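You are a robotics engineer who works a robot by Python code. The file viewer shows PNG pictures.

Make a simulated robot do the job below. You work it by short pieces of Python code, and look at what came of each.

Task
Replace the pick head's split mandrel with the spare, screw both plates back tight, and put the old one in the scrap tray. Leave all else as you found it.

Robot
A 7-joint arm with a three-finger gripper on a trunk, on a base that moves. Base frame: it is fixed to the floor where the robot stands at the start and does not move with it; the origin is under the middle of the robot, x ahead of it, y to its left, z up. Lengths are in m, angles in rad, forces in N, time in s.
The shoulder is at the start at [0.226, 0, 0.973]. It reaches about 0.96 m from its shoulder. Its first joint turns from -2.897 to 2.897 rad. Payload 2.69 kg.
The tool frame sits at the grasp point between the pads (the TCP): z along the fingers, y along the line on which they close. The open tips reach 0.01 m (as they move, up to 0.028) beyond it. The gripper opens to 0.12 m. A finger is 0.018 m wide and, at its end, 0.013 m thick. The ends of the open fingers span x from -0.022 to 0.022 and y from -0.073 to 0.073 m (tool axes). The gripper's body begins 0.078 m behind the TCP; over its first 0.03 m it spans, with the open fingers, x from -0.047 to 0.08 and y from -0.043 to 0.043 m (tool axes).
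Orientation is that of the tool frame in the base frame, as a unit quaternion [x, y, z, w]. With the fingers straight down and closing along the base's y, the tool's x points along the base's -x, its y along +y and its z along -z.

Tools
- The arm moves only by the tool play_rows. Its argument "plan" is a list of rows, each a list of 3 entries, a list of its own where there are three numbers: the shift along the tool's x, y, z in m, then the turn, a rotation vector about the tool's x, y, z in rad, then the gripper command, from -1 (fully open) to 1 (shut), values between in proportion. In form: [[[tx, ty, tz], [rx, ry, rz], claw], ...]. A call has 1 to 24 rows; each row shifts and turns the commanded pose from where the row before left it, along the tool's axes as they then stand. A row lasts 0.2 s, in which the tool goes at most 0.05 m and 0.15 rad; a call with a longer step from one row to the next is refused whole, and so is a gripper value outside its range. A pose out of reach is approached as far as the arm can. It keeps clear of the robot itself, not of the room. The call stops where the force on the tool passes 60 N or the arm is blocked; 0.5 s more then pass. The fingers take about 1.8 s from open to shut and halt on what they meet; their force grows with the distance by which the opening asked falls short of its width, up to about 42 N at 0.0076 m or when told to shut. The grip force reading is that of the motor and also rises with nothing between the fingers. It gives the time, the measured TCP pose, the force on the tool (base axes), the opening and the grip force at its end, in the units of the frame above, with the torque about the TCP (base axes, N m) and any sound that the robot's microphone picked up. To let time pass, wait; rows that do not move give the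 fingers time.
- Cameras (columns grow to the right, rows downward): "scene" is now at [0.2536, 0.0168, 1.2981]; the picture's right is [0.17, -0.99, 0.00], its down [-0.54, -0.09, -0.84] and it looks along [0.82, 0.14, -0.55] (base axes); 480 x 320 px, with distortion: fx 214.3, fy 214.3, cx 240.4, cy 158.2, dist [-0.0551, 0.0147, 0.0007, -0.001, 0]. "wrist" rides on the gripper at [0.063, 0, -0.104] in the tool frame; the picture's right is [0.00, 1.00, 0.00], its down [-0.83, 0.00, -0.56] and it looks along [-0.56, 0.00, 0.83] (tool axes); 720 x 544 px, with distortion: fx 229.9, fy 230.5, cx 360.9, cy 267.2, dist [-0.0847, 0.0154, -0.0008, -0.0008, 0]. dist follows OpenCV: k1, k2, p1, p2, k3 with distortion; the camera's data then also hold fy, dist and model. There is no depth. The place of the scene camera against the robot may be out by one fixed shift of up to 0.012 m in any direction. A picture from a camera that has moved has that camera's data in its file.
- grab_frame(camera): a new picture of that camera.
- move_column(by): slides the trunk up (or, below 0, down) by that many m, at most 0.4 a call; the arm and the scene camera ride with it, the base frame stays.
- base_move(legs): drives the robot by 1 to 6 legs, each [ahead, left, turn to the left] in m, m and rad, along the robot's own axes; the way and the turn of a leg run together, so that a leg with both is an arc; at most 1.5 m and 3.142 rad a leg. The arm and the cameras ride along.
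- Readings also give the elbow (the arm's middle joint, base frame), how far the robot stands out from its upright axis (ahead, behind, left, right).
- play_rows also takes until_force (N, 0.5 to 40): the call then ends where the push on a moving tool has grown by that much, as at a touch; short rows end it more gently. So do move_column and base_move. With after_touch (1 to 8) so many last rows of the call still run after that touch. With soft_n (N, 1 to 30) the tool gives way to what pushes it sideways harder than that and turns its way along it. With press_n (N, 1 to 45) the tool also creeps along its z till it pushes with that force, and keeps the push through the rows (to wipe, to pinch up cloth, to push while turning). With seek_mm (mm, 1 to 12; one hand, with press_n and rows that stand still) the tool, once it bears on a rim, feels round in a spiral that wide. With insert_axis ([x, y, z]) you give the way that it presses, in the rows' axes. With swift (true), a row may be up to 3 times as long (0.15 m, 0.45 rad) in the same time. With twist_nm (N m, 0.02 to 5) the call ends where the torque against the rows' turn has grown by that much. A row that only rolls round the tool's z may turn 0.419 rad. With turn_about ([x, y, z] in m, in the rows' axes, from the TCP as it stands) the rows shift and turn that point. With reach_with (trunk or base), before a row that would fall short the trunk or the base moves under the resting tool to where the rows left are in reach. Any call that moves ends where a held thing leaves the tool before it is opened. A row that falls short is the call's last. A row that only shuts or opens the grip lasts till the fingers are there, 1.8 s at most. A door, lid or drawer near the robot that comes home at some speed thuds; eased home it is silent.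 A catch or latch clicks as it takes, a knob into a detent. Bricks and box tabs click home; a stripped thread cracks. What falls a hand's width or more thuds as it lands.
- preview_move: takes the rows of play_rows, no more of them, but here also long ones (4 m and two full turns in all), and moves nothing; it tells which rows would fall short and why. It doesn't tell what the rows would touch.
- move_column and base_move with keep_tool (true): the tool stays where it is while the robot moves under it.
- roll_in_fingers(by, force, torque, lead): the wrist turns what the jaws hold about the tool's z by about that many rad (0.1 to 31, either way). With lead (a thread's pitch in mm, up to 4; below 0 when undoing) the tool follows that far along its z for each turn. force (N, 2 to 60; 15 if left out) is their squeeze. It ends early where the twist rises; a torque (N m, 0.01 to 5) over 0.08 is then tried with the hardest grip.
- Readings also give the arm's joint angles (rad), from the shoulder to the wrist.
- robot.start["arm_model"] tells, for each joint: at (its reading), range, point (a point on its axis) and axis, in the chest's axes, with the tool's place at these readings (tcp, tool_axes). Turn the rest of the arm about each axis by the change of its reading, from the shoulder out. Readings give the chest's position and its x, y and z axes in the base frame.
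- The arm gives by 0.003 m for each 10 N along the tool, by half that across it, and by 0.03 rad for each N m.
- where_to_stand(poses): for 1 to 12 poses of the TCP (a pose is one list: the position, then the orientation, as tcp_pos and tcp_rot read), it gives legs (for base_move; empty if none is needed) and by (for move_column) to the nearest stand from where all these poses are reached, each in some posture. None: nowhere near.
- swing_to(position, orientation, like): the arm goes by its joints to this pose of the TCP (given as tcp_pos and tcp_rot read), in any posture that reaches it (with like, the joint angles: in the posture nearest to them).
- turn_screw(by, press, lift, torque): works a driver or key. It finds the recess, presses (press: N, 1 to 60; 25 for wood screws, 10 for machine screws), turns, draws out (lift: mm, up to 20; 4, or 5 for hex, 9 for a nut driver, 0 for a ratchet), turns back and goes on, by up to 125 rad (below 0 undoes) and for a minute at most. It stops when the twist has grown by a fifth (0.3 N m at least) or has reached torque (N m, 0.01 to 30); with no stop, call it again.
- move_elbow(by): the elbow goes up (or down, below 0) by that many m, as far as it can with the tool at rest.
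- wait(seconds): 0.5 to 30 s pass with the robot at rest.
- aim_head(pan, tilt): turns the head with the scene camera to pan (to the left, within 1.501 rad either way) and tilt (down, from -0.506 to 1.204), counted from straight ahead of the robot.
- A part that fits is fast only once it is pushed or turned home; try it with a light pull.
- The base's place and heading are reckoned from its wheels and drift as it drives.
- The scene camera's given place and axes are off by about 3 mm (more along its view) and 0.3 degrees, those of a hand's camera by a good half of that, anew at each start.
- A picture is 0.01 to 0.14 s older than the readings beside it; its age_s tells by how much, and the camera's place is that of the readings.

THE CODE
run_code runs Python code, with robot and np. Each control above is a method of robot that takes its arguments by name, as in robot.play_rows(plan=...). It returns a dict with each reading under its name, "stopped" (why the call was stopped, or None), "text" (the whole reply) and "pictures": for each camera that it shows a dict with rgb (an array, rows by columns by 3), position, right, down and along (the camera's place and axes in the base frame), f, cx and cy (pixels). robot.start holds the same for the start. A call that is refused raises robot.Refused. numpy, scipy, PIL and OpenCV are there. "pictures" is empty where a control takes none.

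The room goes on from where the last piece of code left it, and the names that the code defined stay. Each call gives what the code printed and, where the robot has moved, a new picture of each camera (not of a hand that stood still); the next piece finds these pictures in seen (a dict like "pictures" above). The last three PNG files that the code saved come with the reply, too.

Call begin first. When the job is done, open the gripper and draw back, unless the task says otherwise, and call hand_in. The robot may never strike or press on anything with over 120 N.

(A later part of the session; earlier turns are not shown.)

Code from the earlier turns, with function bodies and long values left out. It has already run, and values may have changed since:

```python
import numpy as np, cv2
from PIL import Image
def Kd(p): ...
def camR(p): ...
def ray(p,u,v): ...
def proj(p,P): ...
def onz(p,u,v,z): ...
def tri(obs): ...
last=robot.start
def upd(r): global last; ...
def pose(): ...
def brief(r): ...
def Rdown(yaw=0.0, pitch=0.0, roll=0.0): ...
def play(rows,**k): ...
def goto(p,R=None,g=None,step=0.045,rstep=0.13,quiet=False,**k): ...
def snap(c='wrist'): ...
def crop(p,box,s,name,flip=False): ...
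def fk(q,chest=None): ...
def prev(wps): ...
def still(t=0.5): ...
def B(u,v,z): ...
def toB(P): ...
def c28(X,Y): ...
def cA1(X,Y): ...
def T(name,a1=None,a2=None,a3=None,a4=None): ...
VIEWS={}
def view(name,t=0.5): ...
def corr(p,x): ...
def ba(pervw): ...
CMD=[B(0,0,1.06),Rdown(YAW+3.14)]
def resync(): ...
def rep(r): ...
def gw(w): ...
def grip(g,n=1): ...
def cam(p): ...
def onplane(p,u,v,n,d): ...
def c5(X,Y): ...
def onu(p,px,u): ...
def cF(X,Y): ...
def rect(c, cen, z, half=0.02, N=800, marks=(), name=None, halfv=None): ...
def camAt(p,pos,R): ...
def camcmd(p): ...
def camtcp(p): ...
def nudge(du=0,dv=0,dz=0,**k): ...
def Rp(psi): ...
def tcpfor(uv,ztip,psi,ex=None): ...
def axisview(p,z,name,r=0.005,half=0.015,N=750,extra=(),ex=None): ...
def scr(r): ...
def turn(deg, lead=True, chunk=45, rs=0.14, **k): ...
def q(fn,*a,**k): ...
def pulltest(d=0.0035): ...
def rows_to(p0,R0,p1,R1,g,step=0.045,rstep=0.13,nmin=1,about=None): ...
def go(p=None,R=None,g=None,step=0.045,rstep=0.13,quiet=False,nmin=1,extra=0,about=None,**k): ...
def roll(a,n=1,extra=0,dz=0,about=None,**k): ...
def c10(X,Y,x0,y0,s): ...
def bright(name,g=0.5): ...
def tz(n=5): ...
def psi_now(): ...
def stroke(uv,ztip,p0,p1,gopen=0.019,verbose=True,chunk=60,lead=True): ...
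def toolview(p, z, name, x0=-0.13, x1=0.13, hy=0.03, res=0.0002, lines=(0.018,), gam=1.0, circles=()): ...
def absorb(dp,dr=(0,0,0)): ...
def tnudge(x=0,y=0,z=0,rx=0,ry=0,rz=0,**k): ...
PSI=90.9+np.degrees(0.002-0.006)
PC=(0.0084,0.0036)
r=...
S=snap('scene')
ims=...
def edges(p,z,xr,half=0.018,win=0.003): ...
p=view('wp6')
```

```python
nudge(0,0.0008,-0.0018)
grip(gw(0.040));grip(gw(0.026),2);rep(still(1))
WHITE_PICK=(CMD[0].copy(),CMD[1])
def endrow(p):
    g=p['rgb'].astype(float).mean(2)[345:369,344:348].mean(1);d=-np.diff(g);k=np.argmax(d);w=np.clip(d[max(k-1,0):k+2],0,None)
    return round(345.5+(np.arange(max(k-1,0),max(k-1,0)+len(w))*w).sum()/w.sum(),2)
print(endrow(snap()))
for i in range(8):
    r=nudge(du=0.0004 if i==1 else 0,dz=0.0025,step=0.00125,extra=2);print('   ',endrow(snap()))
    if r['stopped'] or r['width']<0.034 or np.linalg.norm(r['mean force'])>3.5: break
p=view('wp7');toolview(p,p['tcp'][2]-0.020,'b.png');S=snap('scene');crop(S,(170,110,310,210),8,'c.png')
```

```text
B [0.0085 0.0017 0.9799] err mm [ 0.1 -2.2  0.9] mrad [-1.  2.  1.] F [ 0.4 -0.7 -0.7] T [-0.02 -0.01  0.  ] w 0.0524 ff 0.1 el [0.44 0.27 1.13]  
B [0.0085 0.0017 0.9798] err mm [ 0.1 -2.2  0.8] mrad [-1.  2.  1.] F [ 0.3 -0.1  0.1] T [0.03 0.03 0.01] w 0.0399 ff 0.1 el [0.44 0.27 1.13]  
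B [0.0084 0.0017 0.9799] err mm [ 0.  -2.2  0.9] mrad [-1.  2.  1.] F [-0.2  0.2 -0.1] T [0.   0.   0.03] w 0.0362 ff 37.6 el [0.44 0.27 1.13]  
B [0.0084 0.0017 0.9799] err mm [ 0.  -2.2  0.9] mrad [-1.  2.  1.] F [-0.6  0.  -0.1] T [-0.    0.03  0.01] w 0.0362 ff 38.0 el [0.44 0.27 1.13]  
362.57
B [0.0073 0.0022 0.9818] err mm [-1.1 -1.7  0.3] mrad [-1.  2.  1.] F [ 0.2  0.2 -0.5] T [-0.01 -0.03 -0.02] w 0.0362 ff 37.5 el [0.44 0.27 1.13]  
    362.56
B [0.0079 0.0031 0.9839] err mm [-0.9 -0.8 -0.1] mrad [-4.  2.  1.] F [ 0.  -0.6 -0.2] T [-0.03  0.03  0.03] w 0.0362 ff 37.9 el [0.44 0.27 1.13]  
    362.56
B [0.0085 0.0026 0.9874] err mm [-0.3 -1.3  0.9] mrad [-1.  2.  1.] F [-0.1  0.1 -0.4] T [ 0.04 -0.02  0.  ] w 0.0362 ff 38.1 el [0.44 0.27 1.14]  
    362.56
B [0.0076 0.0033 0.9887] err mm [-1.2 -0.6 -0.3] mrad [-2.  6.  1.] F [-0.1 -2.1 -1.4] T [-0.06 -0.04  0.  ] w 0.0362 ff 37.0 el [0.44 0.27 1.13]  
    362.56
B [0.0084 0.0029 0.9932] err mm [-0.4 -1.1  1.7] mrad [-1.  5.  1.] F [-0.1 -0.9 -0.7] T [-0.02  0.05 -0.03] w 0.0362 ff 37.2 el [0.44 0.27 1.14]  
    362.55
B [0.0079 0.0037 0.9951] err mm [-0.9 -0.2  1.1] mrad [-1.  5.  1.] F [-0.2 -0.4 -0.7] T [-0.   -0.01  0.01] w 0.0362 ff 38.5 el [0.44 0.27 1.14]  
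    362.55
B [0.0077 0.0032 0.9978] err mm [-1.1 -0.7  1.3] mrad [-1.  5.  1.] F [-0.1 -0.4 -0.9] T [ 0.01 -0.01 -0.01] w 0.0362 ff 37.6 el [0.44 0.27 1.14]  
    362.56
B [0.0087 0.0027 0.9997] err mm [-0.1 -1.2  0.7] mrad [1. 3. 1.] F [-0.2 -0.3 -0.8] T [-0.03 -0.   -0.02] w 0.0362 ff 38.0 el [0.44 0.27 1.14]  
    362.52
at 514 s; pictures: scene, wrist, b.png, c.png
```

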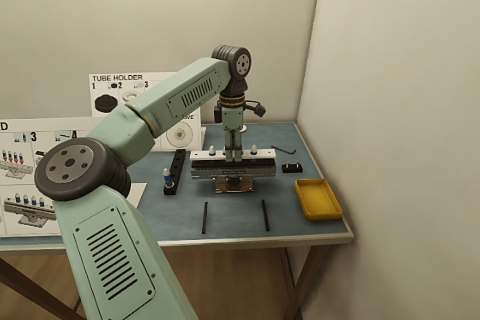

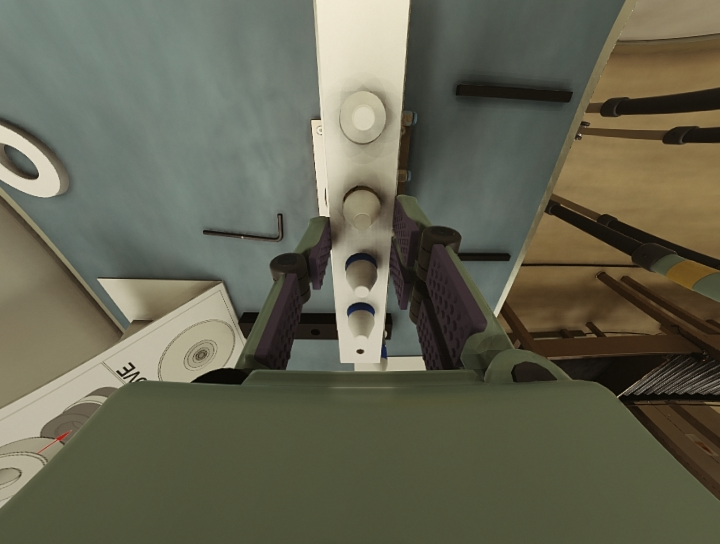

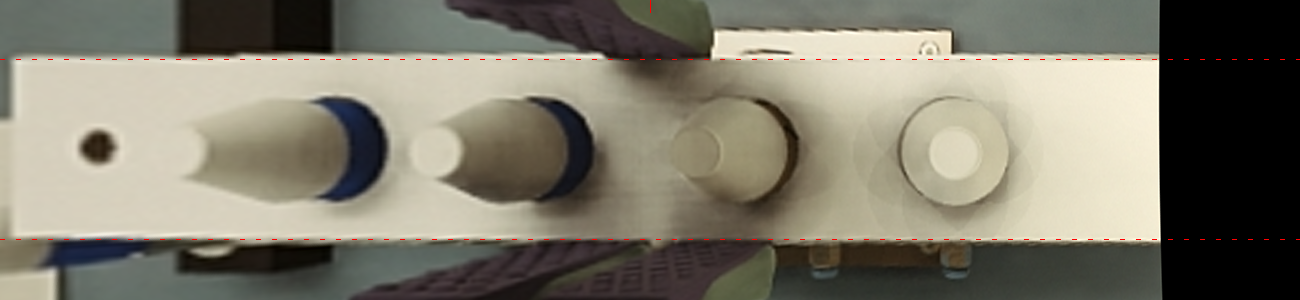

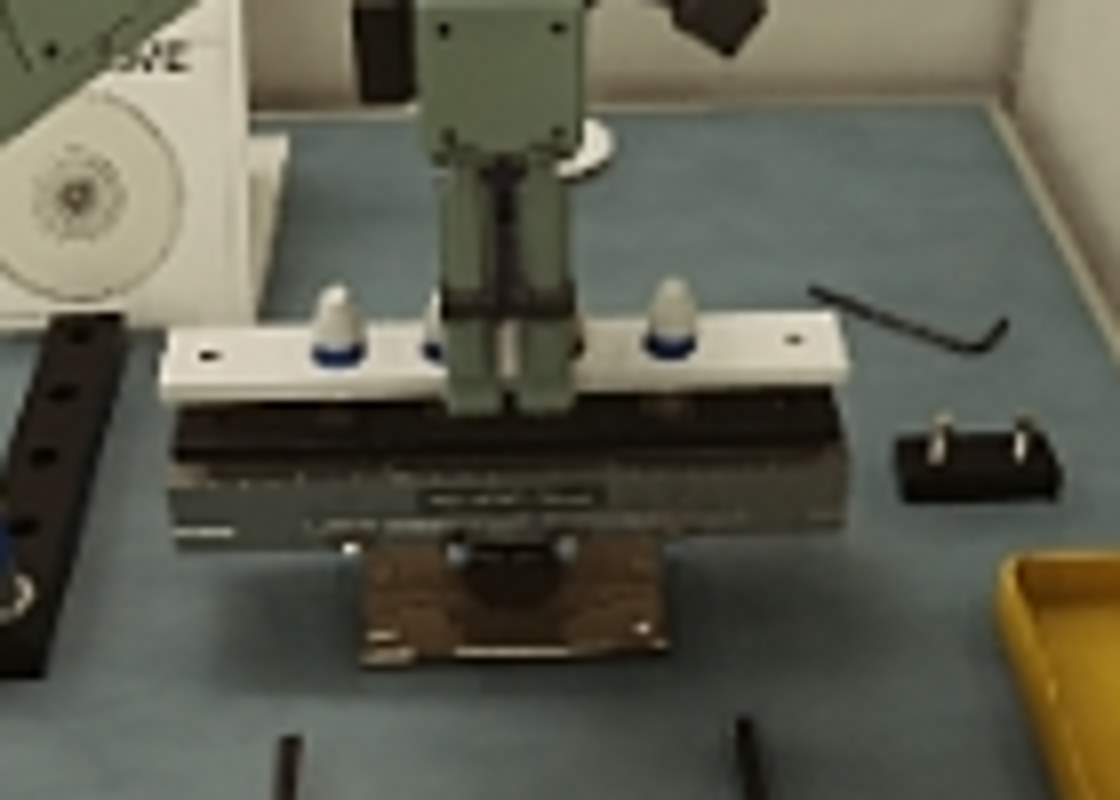

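```python
for i in range(8):
    r=nudge(dv=-0.0003 if i==0 else 0,dz=0.003 if i<6 else 0.005,step=0.0015,extra=2);print('   ',endrow(snap()))
    if r['stopped'] or r['width']<0.034 or np.linalg.norm(r['mean force'])>3.5: break
else:
    r=nudge(dz=0.018,step=0.004,extra=2)
p=view('wp8');print(endrow(p));toolview(p,p['tcp'][2]-0.020,'b.png');S=snap('scene');crop(S,(170,100,310,200),8,'c.png')
```

```text
B [0.0082 0.0025 1.0028] err mm [-0.6 -1.1  0.8] mrad [-1.  5.  1.] F [-0.1 -0.2 -0.5] T [-0.03  0.01 -0.03] w 0.0362 ff 38.2 el [0.44 0.27 1.14]  
    362.56
B [0.0086 0.0045 1.0054] err mm [-0.2  0.8  0.4] mrad [-1.  5.  1.] F [ 0.1  0.2 -0.8] T [-0.01  0.02 -0.02] w 0.0362 ff 37.8 el [0.44 0.27 1.14]  
    362.57
B [0.0087 0.0029 1.0084] err mm [-0.1 -0.7  0.4] mrad [-1.  5.  1.] F [-0.1 -0.  -0.5] T [ 0.02  0.02 -0.01] w 0.0362 ff 37.9 el [0.44 0.27 1.14]  
    362.55
B [0.0091 0.0026 1.0111] err mm [ 0.3 -1.   0.1] mrad [-1.  5.  1.] F [-0.4 -0.4 -0.4] T [-0.03 -0.03  0.03] w 0.0362 ff 38.0 el [0.44 0.26 1.14]  
    362.55
B [0.0099 0.0025 1.0152] err mm [ 1.1 -1.2  1.2] mrad [-1.  5.  1.] F [ 0.2  0.4 -0.8] T [ 0.   -0.03 -0.02] w 0.0362 ff 38.1 el [0.44 0.27 1.15]  
    362.56
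B [0.0088 0.0034 1.0174] err mm [-0.  -0.2  0.4] mrad [-1.  5.  1.] F [-0.1 -0.  -0.1] T [ 0.01  0.01 -0.01] w 0.0362 ff 37.6 el [0.45 0.26 1.15]  
    362.55
B [0.0088 0.0007 1.0227] err mm [ 0.  -2.9  0.7] mrad [ 1.  3. -2.] F [-0.5 -0.1 -0.2] T [0.01 0.02 0.01] w 0.0362 ff 37.9 el [0.45 0.26 1.15]  
    362.55
B [0.009  0.0021 1.0272] err mm [ 0.2 -1.5  0.2] mrad [1. 3. 1.] F [ 0.   0.3 -0.4] T [-0.02  0.    0.02] w 0.0362 ff 38.1 el [0.44 0.26 1.15]  
    362.54
B [0.008  0.0032 1.0462] err mm [-0.8 -0.5  1.2] mrad [-1.  2.  1.] F [-0.  -0.2 -0.7] T [-0.01  0.01 -0.03] w 0.0362 ff 37.9 el [0.45 0.26 1.17]  
362.55
at 524 s; pictures: scene, wrist, b.png, c.png
```

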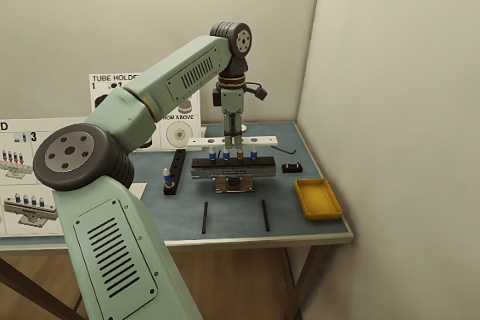

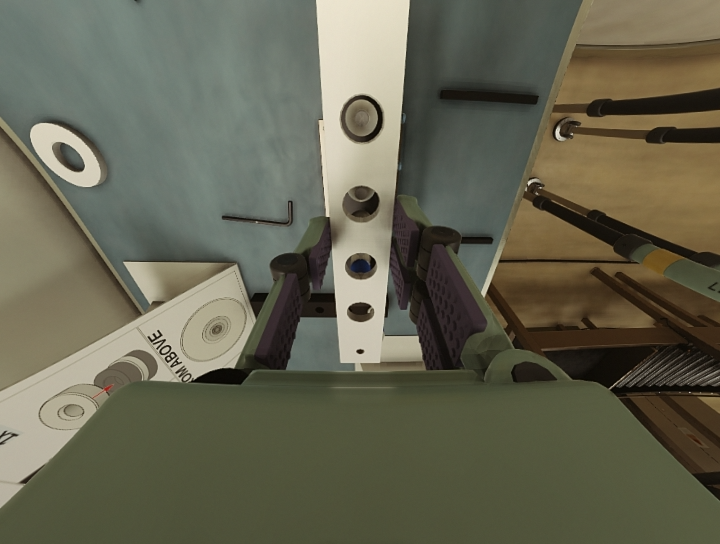

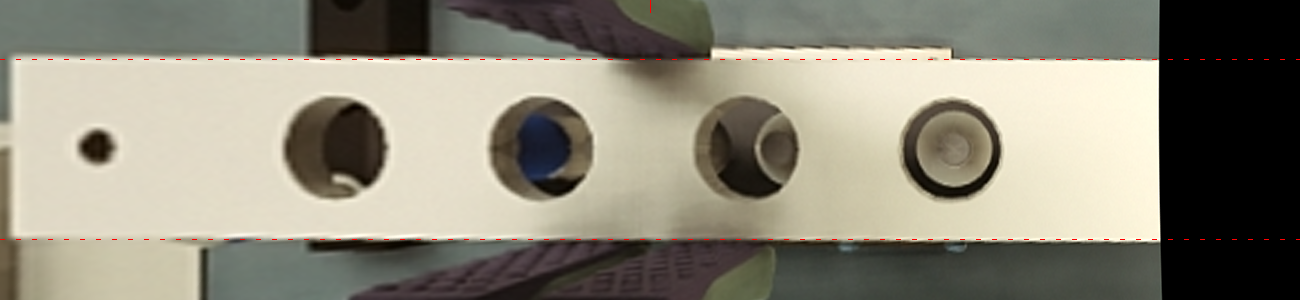

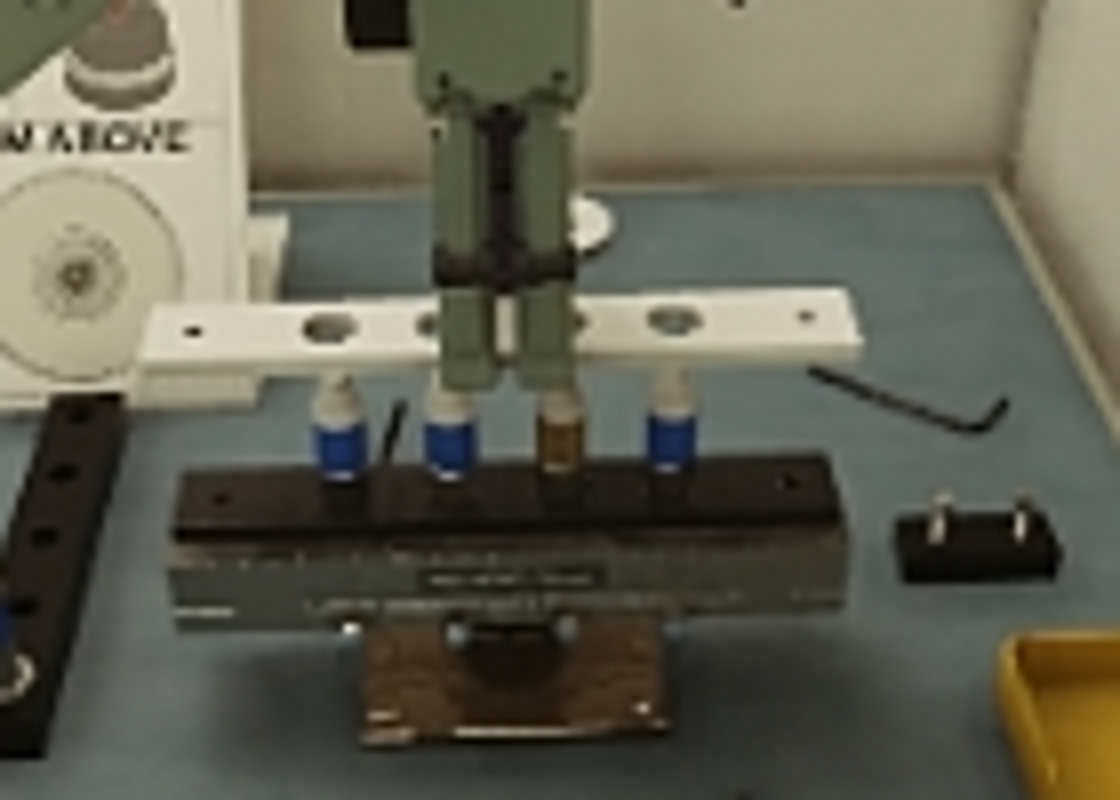

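```python
WHITE_UP=(CMD[0].copy(),CMD[1],p)
resync_note=None
prev([(B(-0.085,0.003,1.04),Rp(PSI)),(B(-0.158,0.003,0.93),Rp(PSI)),(B(-0.158,0.003,0.89),Rp(PSI))])
go(B(-0.085,0.003,1.04),Rp(PSI),step=0.02)
go(B(-0.158,0.003,0.915),Rp(PSI),step=0.02)
p=view('wp9');print(endrow(p));toolview(p,0.866,'b.png',hy=0.1,res=0.00025,x0=-0.15,x1=0.15)
```

```text
every row is in reach
B [-0.0849  0.0031  1.0412] err mm [0.1 0.1 1.2] mrad [-1.  2.  1.] F [ 0.6  0.6 -1.2] T [0.03 0.   0.03] w 0.0362 ff 37.7 el [0.39 0.3  1.16]  
B [-0.1582  0.0017  0.9144] err mm [-0.2 -1.3 -0.6] mrad [1. 3. 1.] F [-0.5 -0.3 -1. ] T [ 0.03 -0.03 -0.03] w 0.0362 ff 36.9 el [0.34 0.33 1.1 ]  
362.49
at 528 s; pictures: scene, wrist, b.png
```

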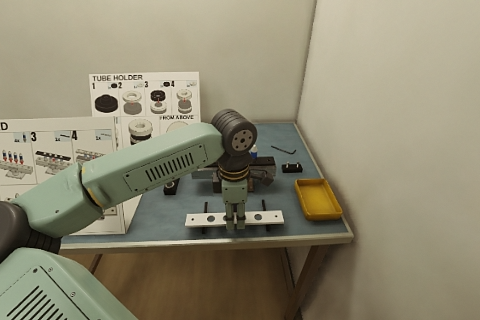

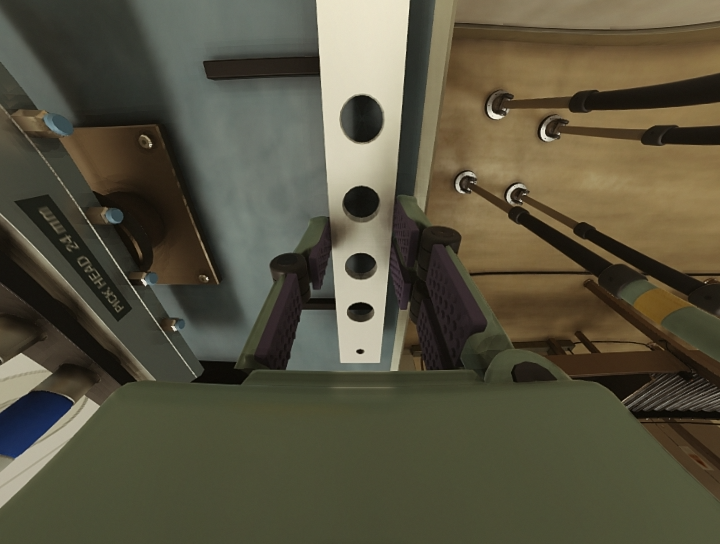

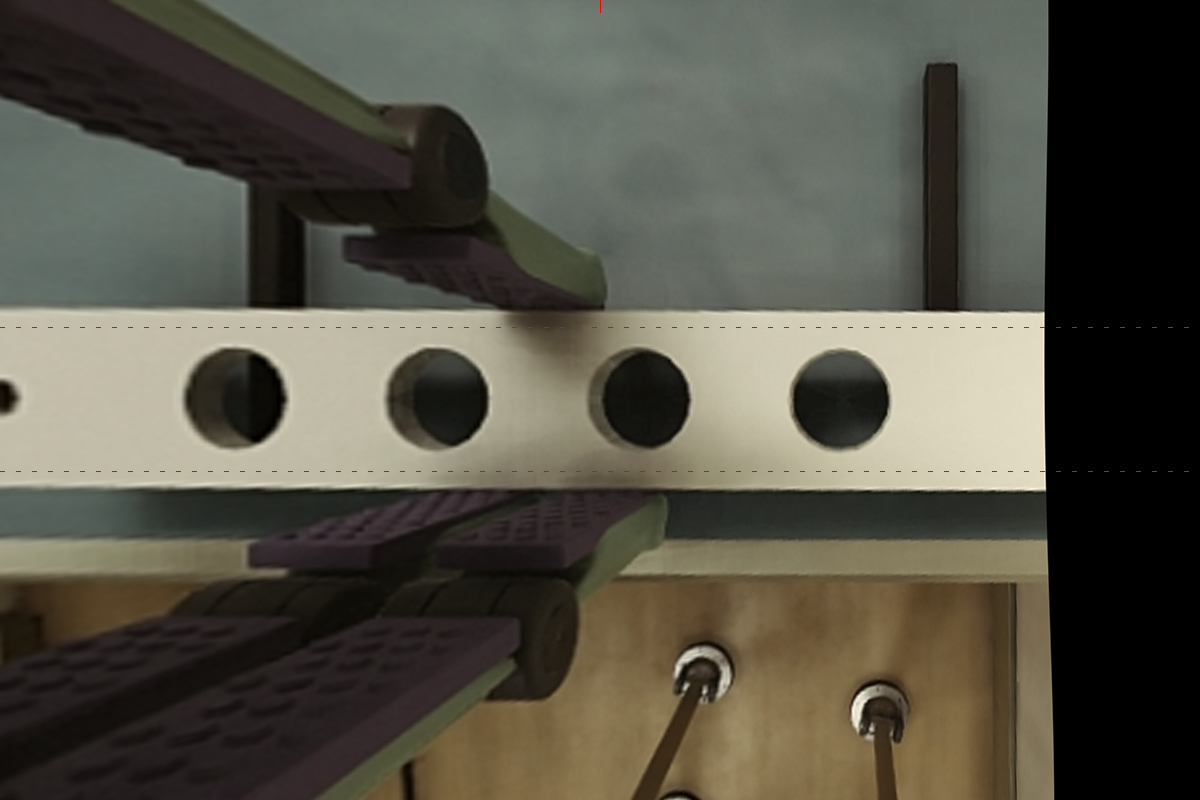

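```python
go(B(-0.157,0.003,0.900),Rp(PSI),step=0.005)
r=nudge(dz=-0.012,step=0.001,until_force=2.5);rep(still())
if r['stopped']:
    WHITE_PARK=(CMD[0].copy(),CMD[1],np.array(last['tcp_pos']))
    grip(gw(0.046),2);p=view('wp10');toolview(p,p['tcp'][2]-0.0195,'b.png')
    nudge(dz=0.02,step=0.005)
```

```text
B [-0.1565  0.0022  0.9017] err mm [ 0.6 -0.8  1.7] mrad [-1.  5.  1.] F [-0.3 -0.6  0.1] T [-0.05  0.01  0.  ] w 0.0362 ff 38.0 el [0.34 0.34 1.09]  
B [-0.1578  0.003   0.8955] err mm [-0.8 -0.   0. ] mrad [1. 3. 1.] F [ 0.6 -0.4  0.1] T [-0.03  0.02  0.  ] w 0.0362 ff 37.3 el [0.34 0.34 1.09] stopped in row 8: the force on the tool changed by as much as was asked; the commanded pose now lies on the row's line, as far along as the tool got 
B [-0.1578  0.003   0.8955] err mm [-0.8 -0.   0. ] mrad [1. 3. 1.] F [-0.1  0.3 -0.2] T [-0.01 -0.03  0.  ] w 0.0362 ff 37.8 el [0.34 0.34 1.09]  
B [-0.1578  0.003   0.8955] err mm [-0.8 -0.   0. ] mrad [1. 3. 1.] F [0.1 0.1 0.1] T [-0.01 -0.01  0.02] w 0.046 ff 0.0 el [0.34 0.34 1.09]  
B [-0.156   0.0021  0.9161] err mm [ 1.1 -0.9  0.6] mrad [1. 3. 1.] F [-0.4  1.2 -0.2] T [-0.01 -0.01 -0.04] w 0.0464 ff 0.1 el [0.35 0.33 1.1 ]
at 535 s; pictures: scene, wrist, b.png
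```

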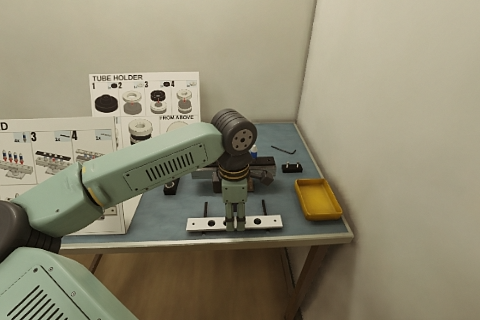

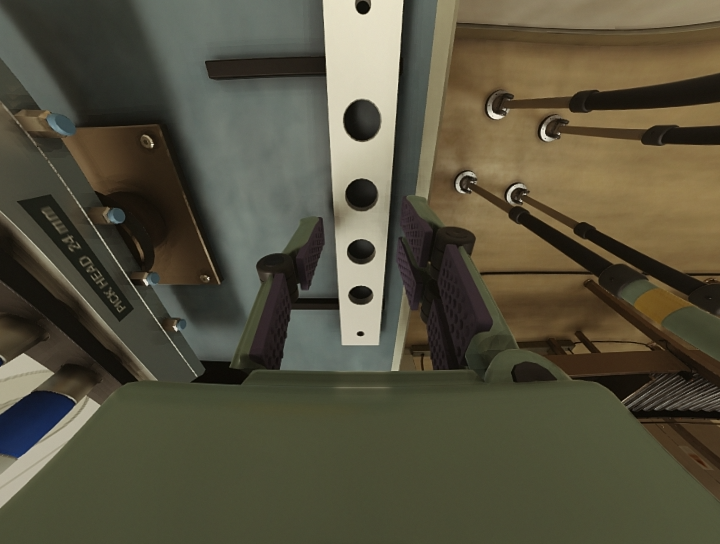

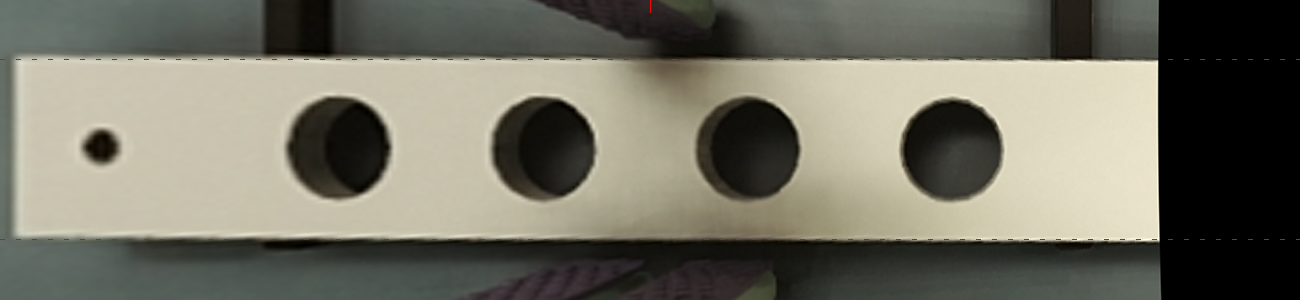

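```python
go(B(-0.10,0.003,1.05),Rp(PSI),g=gw(0.046))
go(B(PC[0],0.0035,1.05),Rp(PSI))
go(B(PC[0],0.0035,0.985),Rp(PSI),step=0.015)
p=view('bp1');rep(last);toolview(p,0.9525,'a.png',gam=0.6);print(edges(p,0.9525,[(-0.122,-0.108),(0.08,0.095)]))
```

```text
B [-0.0996  0.0002  1.0495] err mm [ 0.4 -2.8 -0.5] mrad [-4.  5.  1.] F [ 0.8  0.5 -0.5] T [ 0.01  0.03 -0.02] w 0.0464 ff 0.1 el [0.38 0.3  1.17]  
B [0.0073 0.0018 1.049 ] err mm [-1.1 -1.8 -1. ] mrad [-2.  9.  4.] F [ 0.7 -0.6 -0.3] T [-0.04 -0.    0.02] w 0.0464 ff 0.2 el [0.45 0.25 1.16]  
B [0.0078 0.002  0.9851] err mm [-0.7 -1.5  0.1] mrad [-1.  2.  1.] F [-0.2  0.4 -0.3] T [-0.03 -0.   -0.01] w 0.0464 ff 0.0 el [0.45 0.27 1.13]  
B [0.0079 0.0023 0.9851] err mm [-0.5 -1.3  0.1] mrad [-1.  2.  1.] F [-0.4 -0.2  0.2] T [-0.01  0.02  0.  ] w 0.0464 ff 0.0 el [0.44 0.27 1.13]  
[[ -0.12 -18.55  17.65]
 [  0.09 -18.15  18.65]]
at 539 s; pictures: scene, wrist, a.png
```

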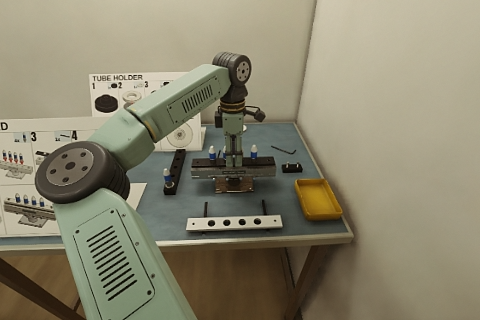

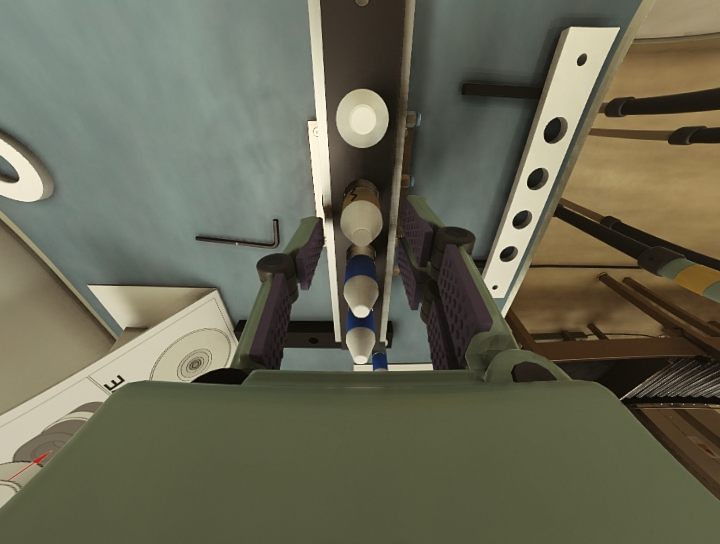

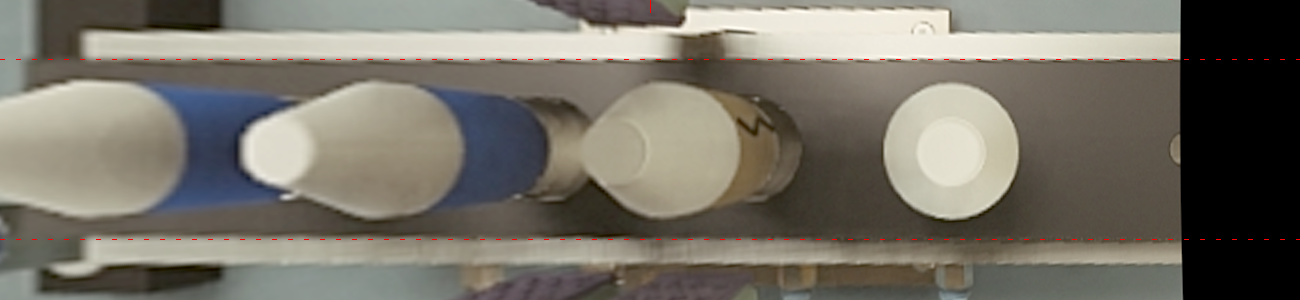

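```python
tnudge(rz=0.002,z=0.010,step=0.005)
r=nudge(dz=-0.009,step=0.001,until_force=2.5)
nudge(dz=0.0016)
p=view('bp2');rep(last);print(edges(p,0.9525,[(-0.122,-0.108),(0.08,0.095)]))
grip(gw(0.040));grip(gw(0.026),2);rep(still(1))
BLACK_PICK=(CMD[0].copy(),CMD[1])
p=view('bp3');toolview(p,0.9525,'a.png',gam=0.6)
for i in range(4):
    r=nudge(du=0.0003 if i==1 else 0,dz=0.0025,step=0.00125,extra=2)
    if r['stopped'] or r['width']<0.034 or np.linalg.norm(r['mean force'])>4.5: break
p=view('bp4');toolview(p,p['tcp'][2]-0.018,'b.png',gam=0.6);S=snap('scene');crop(S,(170,110,310,210),8,'c.png')
```

```text
B [0.0083 0.0023 0.9745] err mm [-0.1 -1.2 -0.5] mrad [-1.  2.  3.] F [-0.2  1.3  0.3] T [-0.01 -0.01 -0.01] w 0.0464 ff 0.0 el [0.44 0.27 1.13]  
B [0.0083 0.0032 0.9686] err mm [-0.1 -0.3  0. ] mrad [-3.  1.  3.] F [ 0.5 -0.4  0.7] T [ 0.01 -0.05 -0.02] w 0.0464 ff 0.3 el [0.44 0.28 1.12] stopped in row 9: the force on the tool changed by as much as was asked; the commanded pose now lies on the row's line, as far along as the tool got 
B [0.0085 0.0027 0.9687] err mm [ 0.1 -0.8 -1.5] mrad [-1.  2.  3.] F [-0.2 -0.4  0. ] T [-0.   -0.01 -0.01] w 0.0459 ff 0.1 el [0.44 0.28 1.12]  
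B [0.0079 0.0034 0.97  ] err mm [-0.5 -0.1 -0.2] mrad [-1.  2.  3.] F [0.  0.3 0.2] T [0.   0.01 0.  ] w 0.0465 ff 0.1 el [0.44 0.27 1.13]  
[[ -0.12 -18.15  17.55]
 [  0.09 -17.95  18.65]]
B [0.0079 0.0034 0.9701] err mm [-0.5 -0.1 -0.1] mrad [-1.  2.  3.] F [-0.  -0.1 -0.2] T [ 0.02 -0.01 -0.02] w 0.0404 ff 0.2 el [0.44 0.27 1.13]  
B [0.0078 0.0033 0.9701] err mm [-0.6 -0.2 -0.1] mrad [-1.  2.  3.] F [-0.3  0.1 -0. ] T [ 0.01 -0.    0.02] w 0.0361 ff 38.8 el [0.44 0.27 1.13]  
B [0.0078 0.0033 0.9701] err mm [-0.6 -0.2 -0.1] mrad [-1.  2.  3.] F [-0.5  0.   0. ] T [0.01 0.06 0.02] w 0.0361 ff 38.9 el [0.44 0.27 1.13]  
B [0.0082 0.0029 0.9712] err mm [-0.3 -0.6 -1.5] mrad [-1.  2.  3.] F [ 0.4  0.2 -1.7] T [-0.01 -0.01 -0.01] w 0.0361 ff 38.3 el [0.44 0.27 1.13]  
B [0.0079 0.0032 0.9747] err mm [-0.8 -0.3 -0.5] mrad [-4.  2.  3.] F [-0.  -0.  -1.6] T [-0.03  0.03  0.02] w 0.0361 ff 38.8 el [0.44 0.27 1.13]  
B [0.0086 0.0016 0.9778] err mm [-0.1 -1.9  0.1] mrad [-2.  4.  3.] F [-0.  -0.1 -1.8] T [ 0.01  0.02 -0.01] w 0.0361 ff 38.6 el [0.44 0.27 1.13]  
B [0.0087 0.0022 0.979 ] err mm [-0.  -1.3 -1.2] mrad [-2.  6.  6.] F [-0.2 -0.2 -1.5] T [-0.04 -0.02  0.03] w 0.0361 ff 38.6 el [0.44 0.27 1.13]
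at 551 s; pictures: scene, wrist, a.png, b.png, c.png
```

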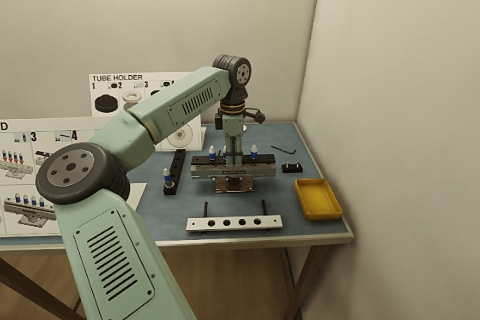

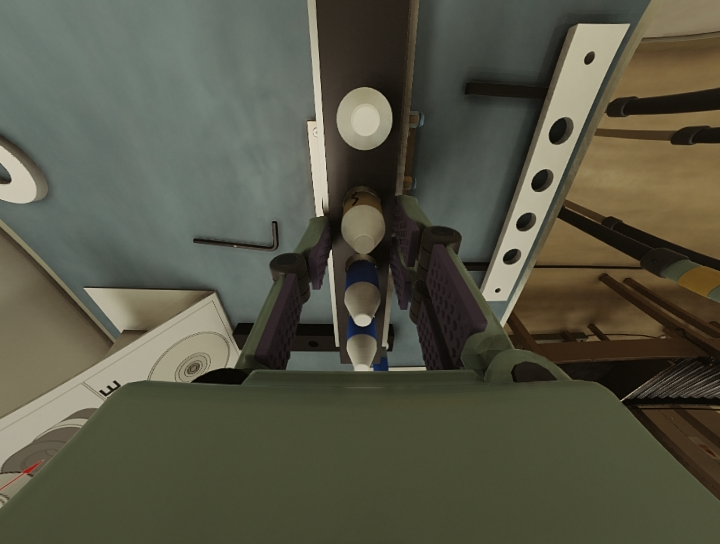

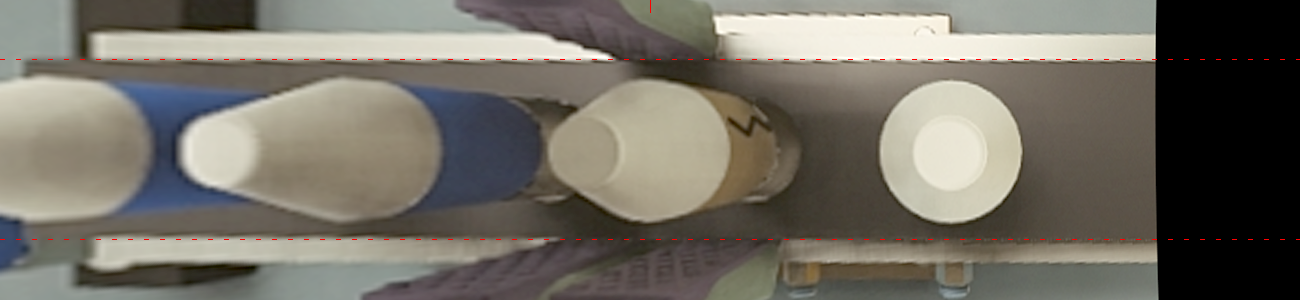

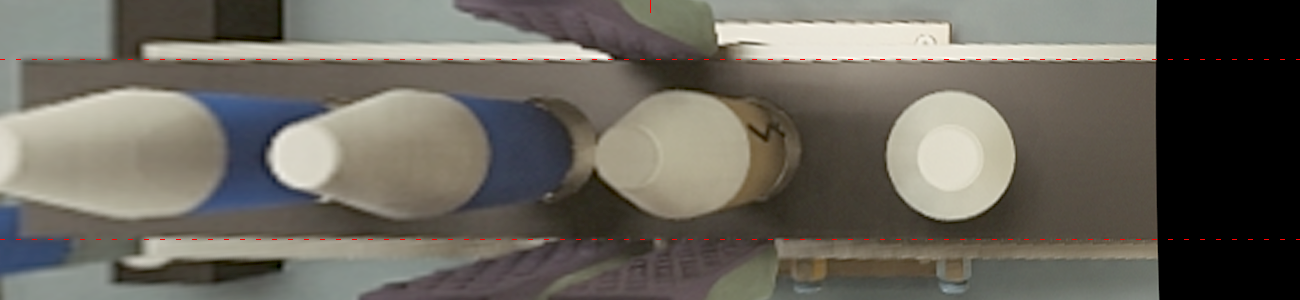

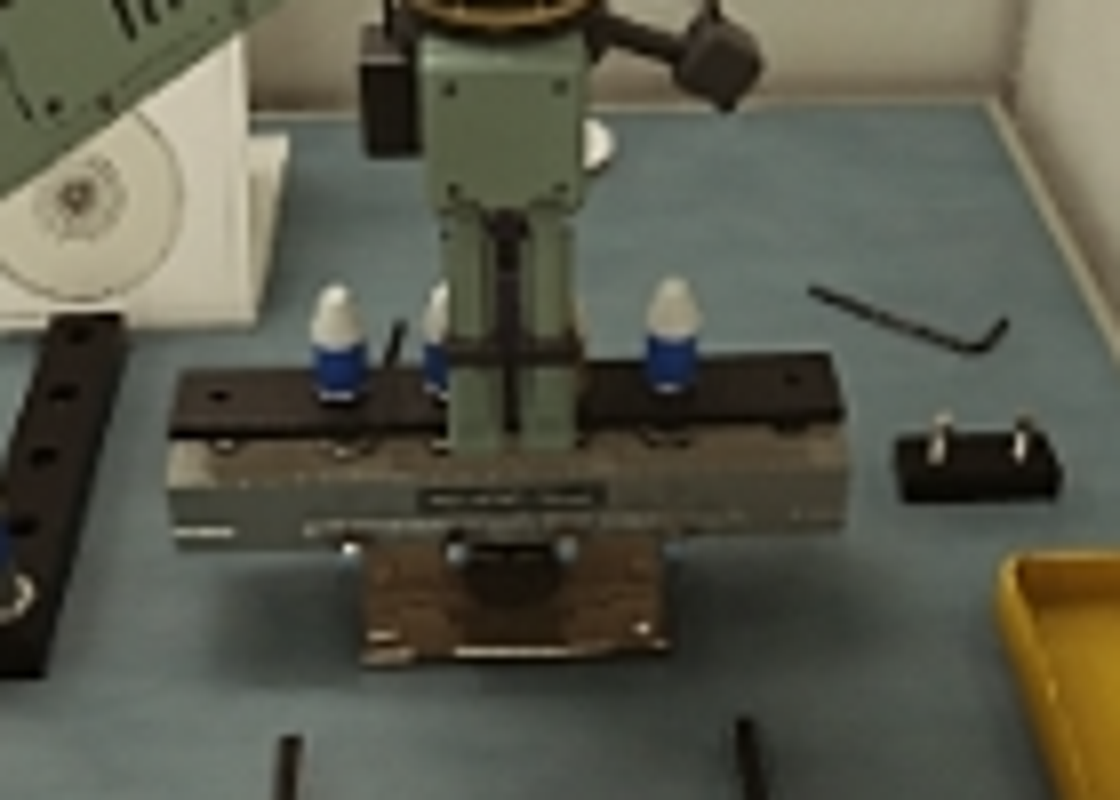

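```python
ok=True
for i in range(14):
    r=nudge(dz=0.003 if i<11 else 0.005,step=0.0015,extra=2)
    if r['stopped'] or r['width']<0.034 or np.linalg.norm(r['mean force'])>4: ok=False;break
p=view('bp5');toolview(p,p['tcp'][2]-0.0176,'a.png',gam=0.6)
if ok: r=nudge(dz=0.018,step=0.004,extra=2)
p=view('bp6');toolview(p,p['tcp'][2]-0.0176,'b.png',gam=0.6);S=snap('scene');crop(S,(170,100,310,200),8,'c.png')
```

```text
B [0.0081 0.0019 0.9816] err mm [-0.6 -1.6 -1.6] mrad [-1.  5.  6.] F [-0.2 -0.3 -1.6] T [ 0.02  0.02 -0.01] w 0.0361 ff 38.4 el [0.45 0.27 1.13]  
B [0.0094 0.002  0.9854] err mm [ 0.7 -1.6 -0.8] mrad [-1.  5.  6.] F [-0.1  0.3 -1.7] T [ 0.01 -0.01  0.01] w 0.0361 ff 38.6 el [0.44 0.27 1.14]  
B [0.0087 0.0027 0.9893] err mm [ 0.  -0.8  0.1] mrad [-1.  5.  6.] F [ 0.2 -0.1 -1.8] T [-0.02  0.01  0.  ] w 0.0361 ff 38.4 el [0.44 0.27 1.13]  
B [0.0086 0.0034 0.9899] err mm [-0.1 -0.1 -2.3] mrad [-1.  5.  6.] F [ 0.3 -0.  -1.1] T [-0.03  0.03  0.02] w 0.0361 ff 38.6 el [0.44 0.27 1.14]  
B [0.0075 0.0032 0.9934] err mm [-1.2 -0.4 -1.8] mrad [-1.  5.  6.] F [-0.2 -0.3 -1.2] T [-0.03 -0.04 -0.01] w 0.0361 ff 38.6 el [0.44 0.27 1.14]  
B [0.0076 0.0029 0.9973] err mm [-1.1 -0.6 -0.9] mrad [-1.  5.  6.] F [ 0.2  0.2 -1.6] T [ 0.03  0.   -0.01] w 0.0361 ff 38.3 el [0.44 0.27 1.14]  
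B [0.0095 0.0029 0.999 ] err mm [ 0.8 -0.7 -2.2] mrad [-1.  5.  6.] F [ 0.2 -0.5 -1.6] T [-0.02  0.    0.  ] w 0.0361 ff 38.6 el [0.44 0.27 1.14]  
B [0.0081 0.0027 1.0023] err mm [-0.6 -0.8 -1.9] mrad [-1.  5.  0.] F [-0.1 -0.1 -1.6] T [0.   0.   0.04] w 0.0361 ff 38.6 el [0.45 0.26 1.15]  
B [0.0086 0.002  1.0061] err mm [-0.1 -1.5 -1.1] mrad [1. 3. 3.] F [-0.3  0.3 -1.4] T [ 0.02  0.05 -0.02] w 0.0361 ff 38.1 el [0.44 0.27 1.14]  
B [0.0076 0.0027 1.0097] err mm [-1.1 -0.8 -0.5] mrad [-1.  5.  3.] F [ 0.2  0.1 -1.7] T [ 0.02  0.02 -0.02] w 0.0361 ff 37.8 el [0.45 0.27 1.15]  
B [0.0085 0.002  1.0125] err mm [-0.2 -1.5 -0.7] mrad [1. 3. 3.] F [ 0.3  0.2 -1.4] T [0.03 0.03 0.01] w 0.0361 ff 38.2 el [0.44 0.26 1.15]  
B [0.0075 0.0029 1.0174] err mm [-1.2 -0.6 -0.8] mrad [1. 3. 3.] F [ 0.  -0.  -1.4] T [0.01 0.05 0.01] w 0.0361 ff 38.6 el [0.44 0.26 1.15]  
B [0.0085 0.0018 1.0228] err mm [-0.2 -1.7 -0.4] mrad [2. 5. 3.] F [-0.1  0.  -1.3] T [0.01 0.03 0.01] w 0.0361 ff 38.2 el [0.45 0.26 1.15]  
B [0.0101 0.0027 1.0267] err mm [ 1.4 -0.8 -1.5] mrad [1. 3. 6.] F [-0.3  0.4 -2. ] T [ 0.01  0.05 -0.01] w 0.0361 ff 39.0 el [0.45 0.26 1.16]  
B [0.0086 0.0025 1.046 ] err mm [-0.1 -1.  -0.2] mrad [1. 3. 6.] F [-0.6  0.2 -1.6] T [ 0.01 -0.01 -0.01] w 0.0361 ff 38.1 el [0.45 0.25 1.16]
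at 567 s; pictures: scene, wrist, a.png, b.png, c.png
```

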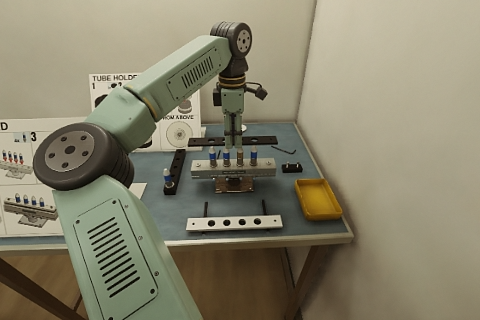

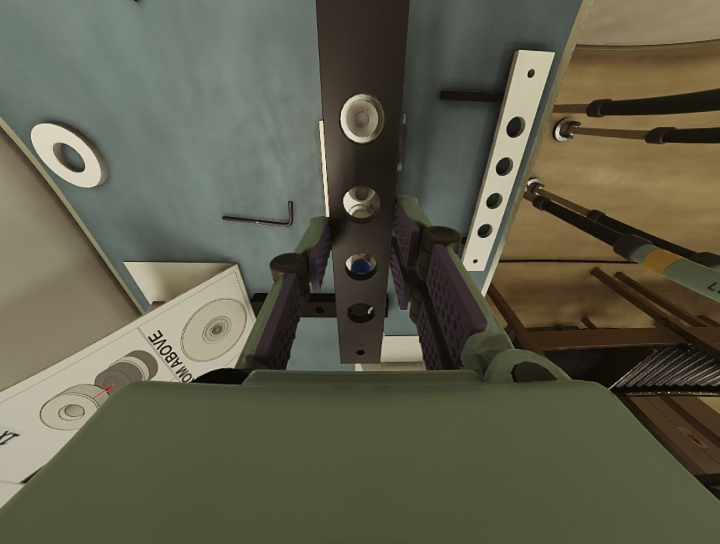

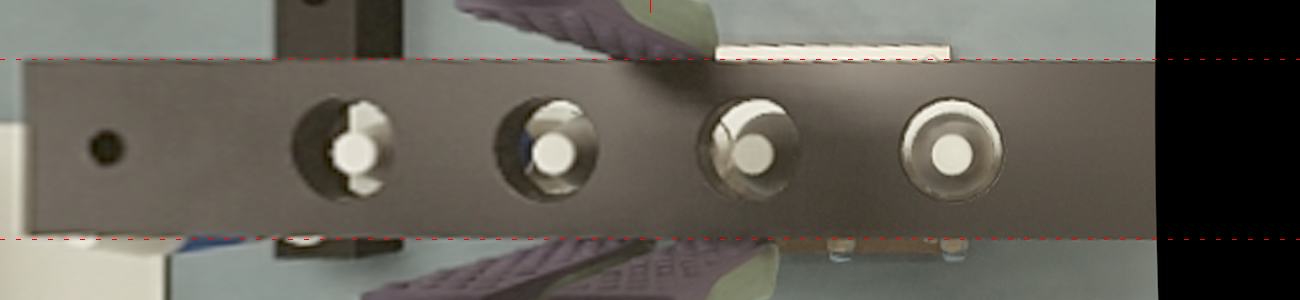

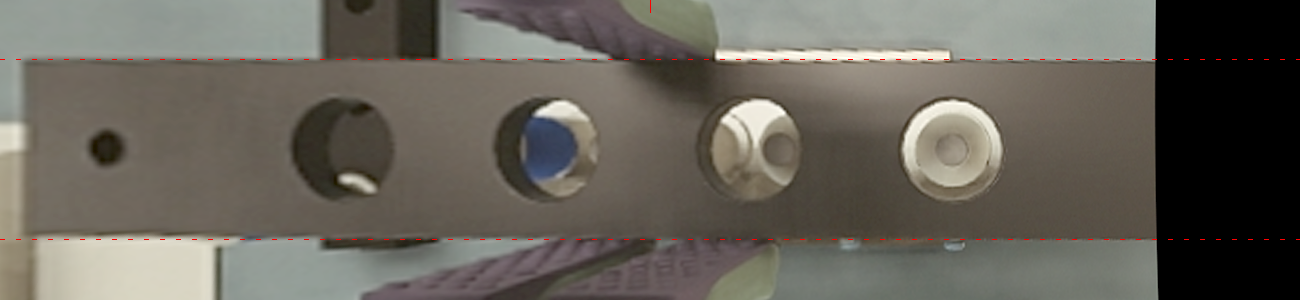

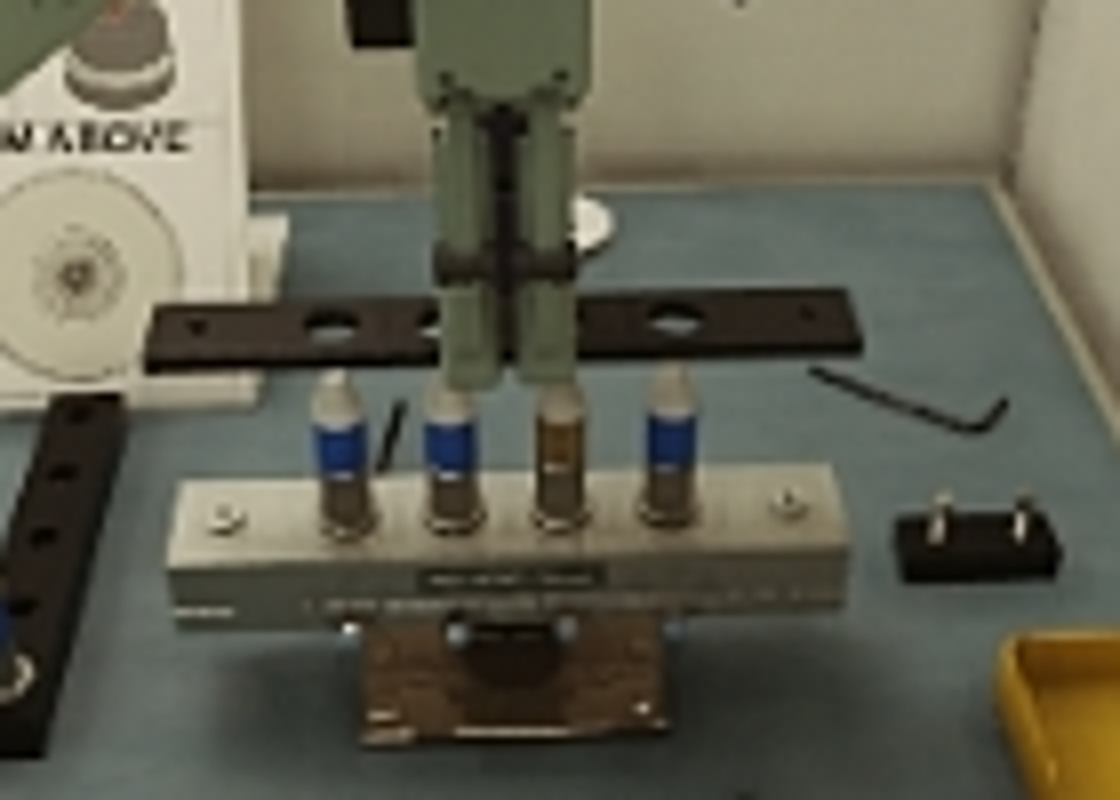

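```python
go(B(-0.096,0.0035,1.04),Rp(PSI),step=0.02)
go(B(-0.096,0.0035,0.915),Rp(PSI),step=0.02)
p=view('bp7');toolview(p,0.876,'a.png',hy=0.09,res=0.00025,x0=-0.15,x1=0.15,gam=0.7)
```

```text
B [-0.0959  0.0027  1.0391] err mm [ 0.1 -0.8 -0.9] mrad [-1.  2.  4.] F [-0.3 -0.4 -1.2] T [-0.03  0.02  0.  ] w 0.0361 ff 38.4 el [0.38 0.3  1.17]  
B [-0.0971  0.0013  0.9127] err mm [-1.2 -2.2 -2.3] mrad [1. 3. 4.] F [ 0.3  0.4 -0.7] T [0.   0.01 0.01] w 0.0361 ff 38.4 el [0.38 0.32 1.1 ]
at 571 s; pictures: scene, wrist, a.png
```

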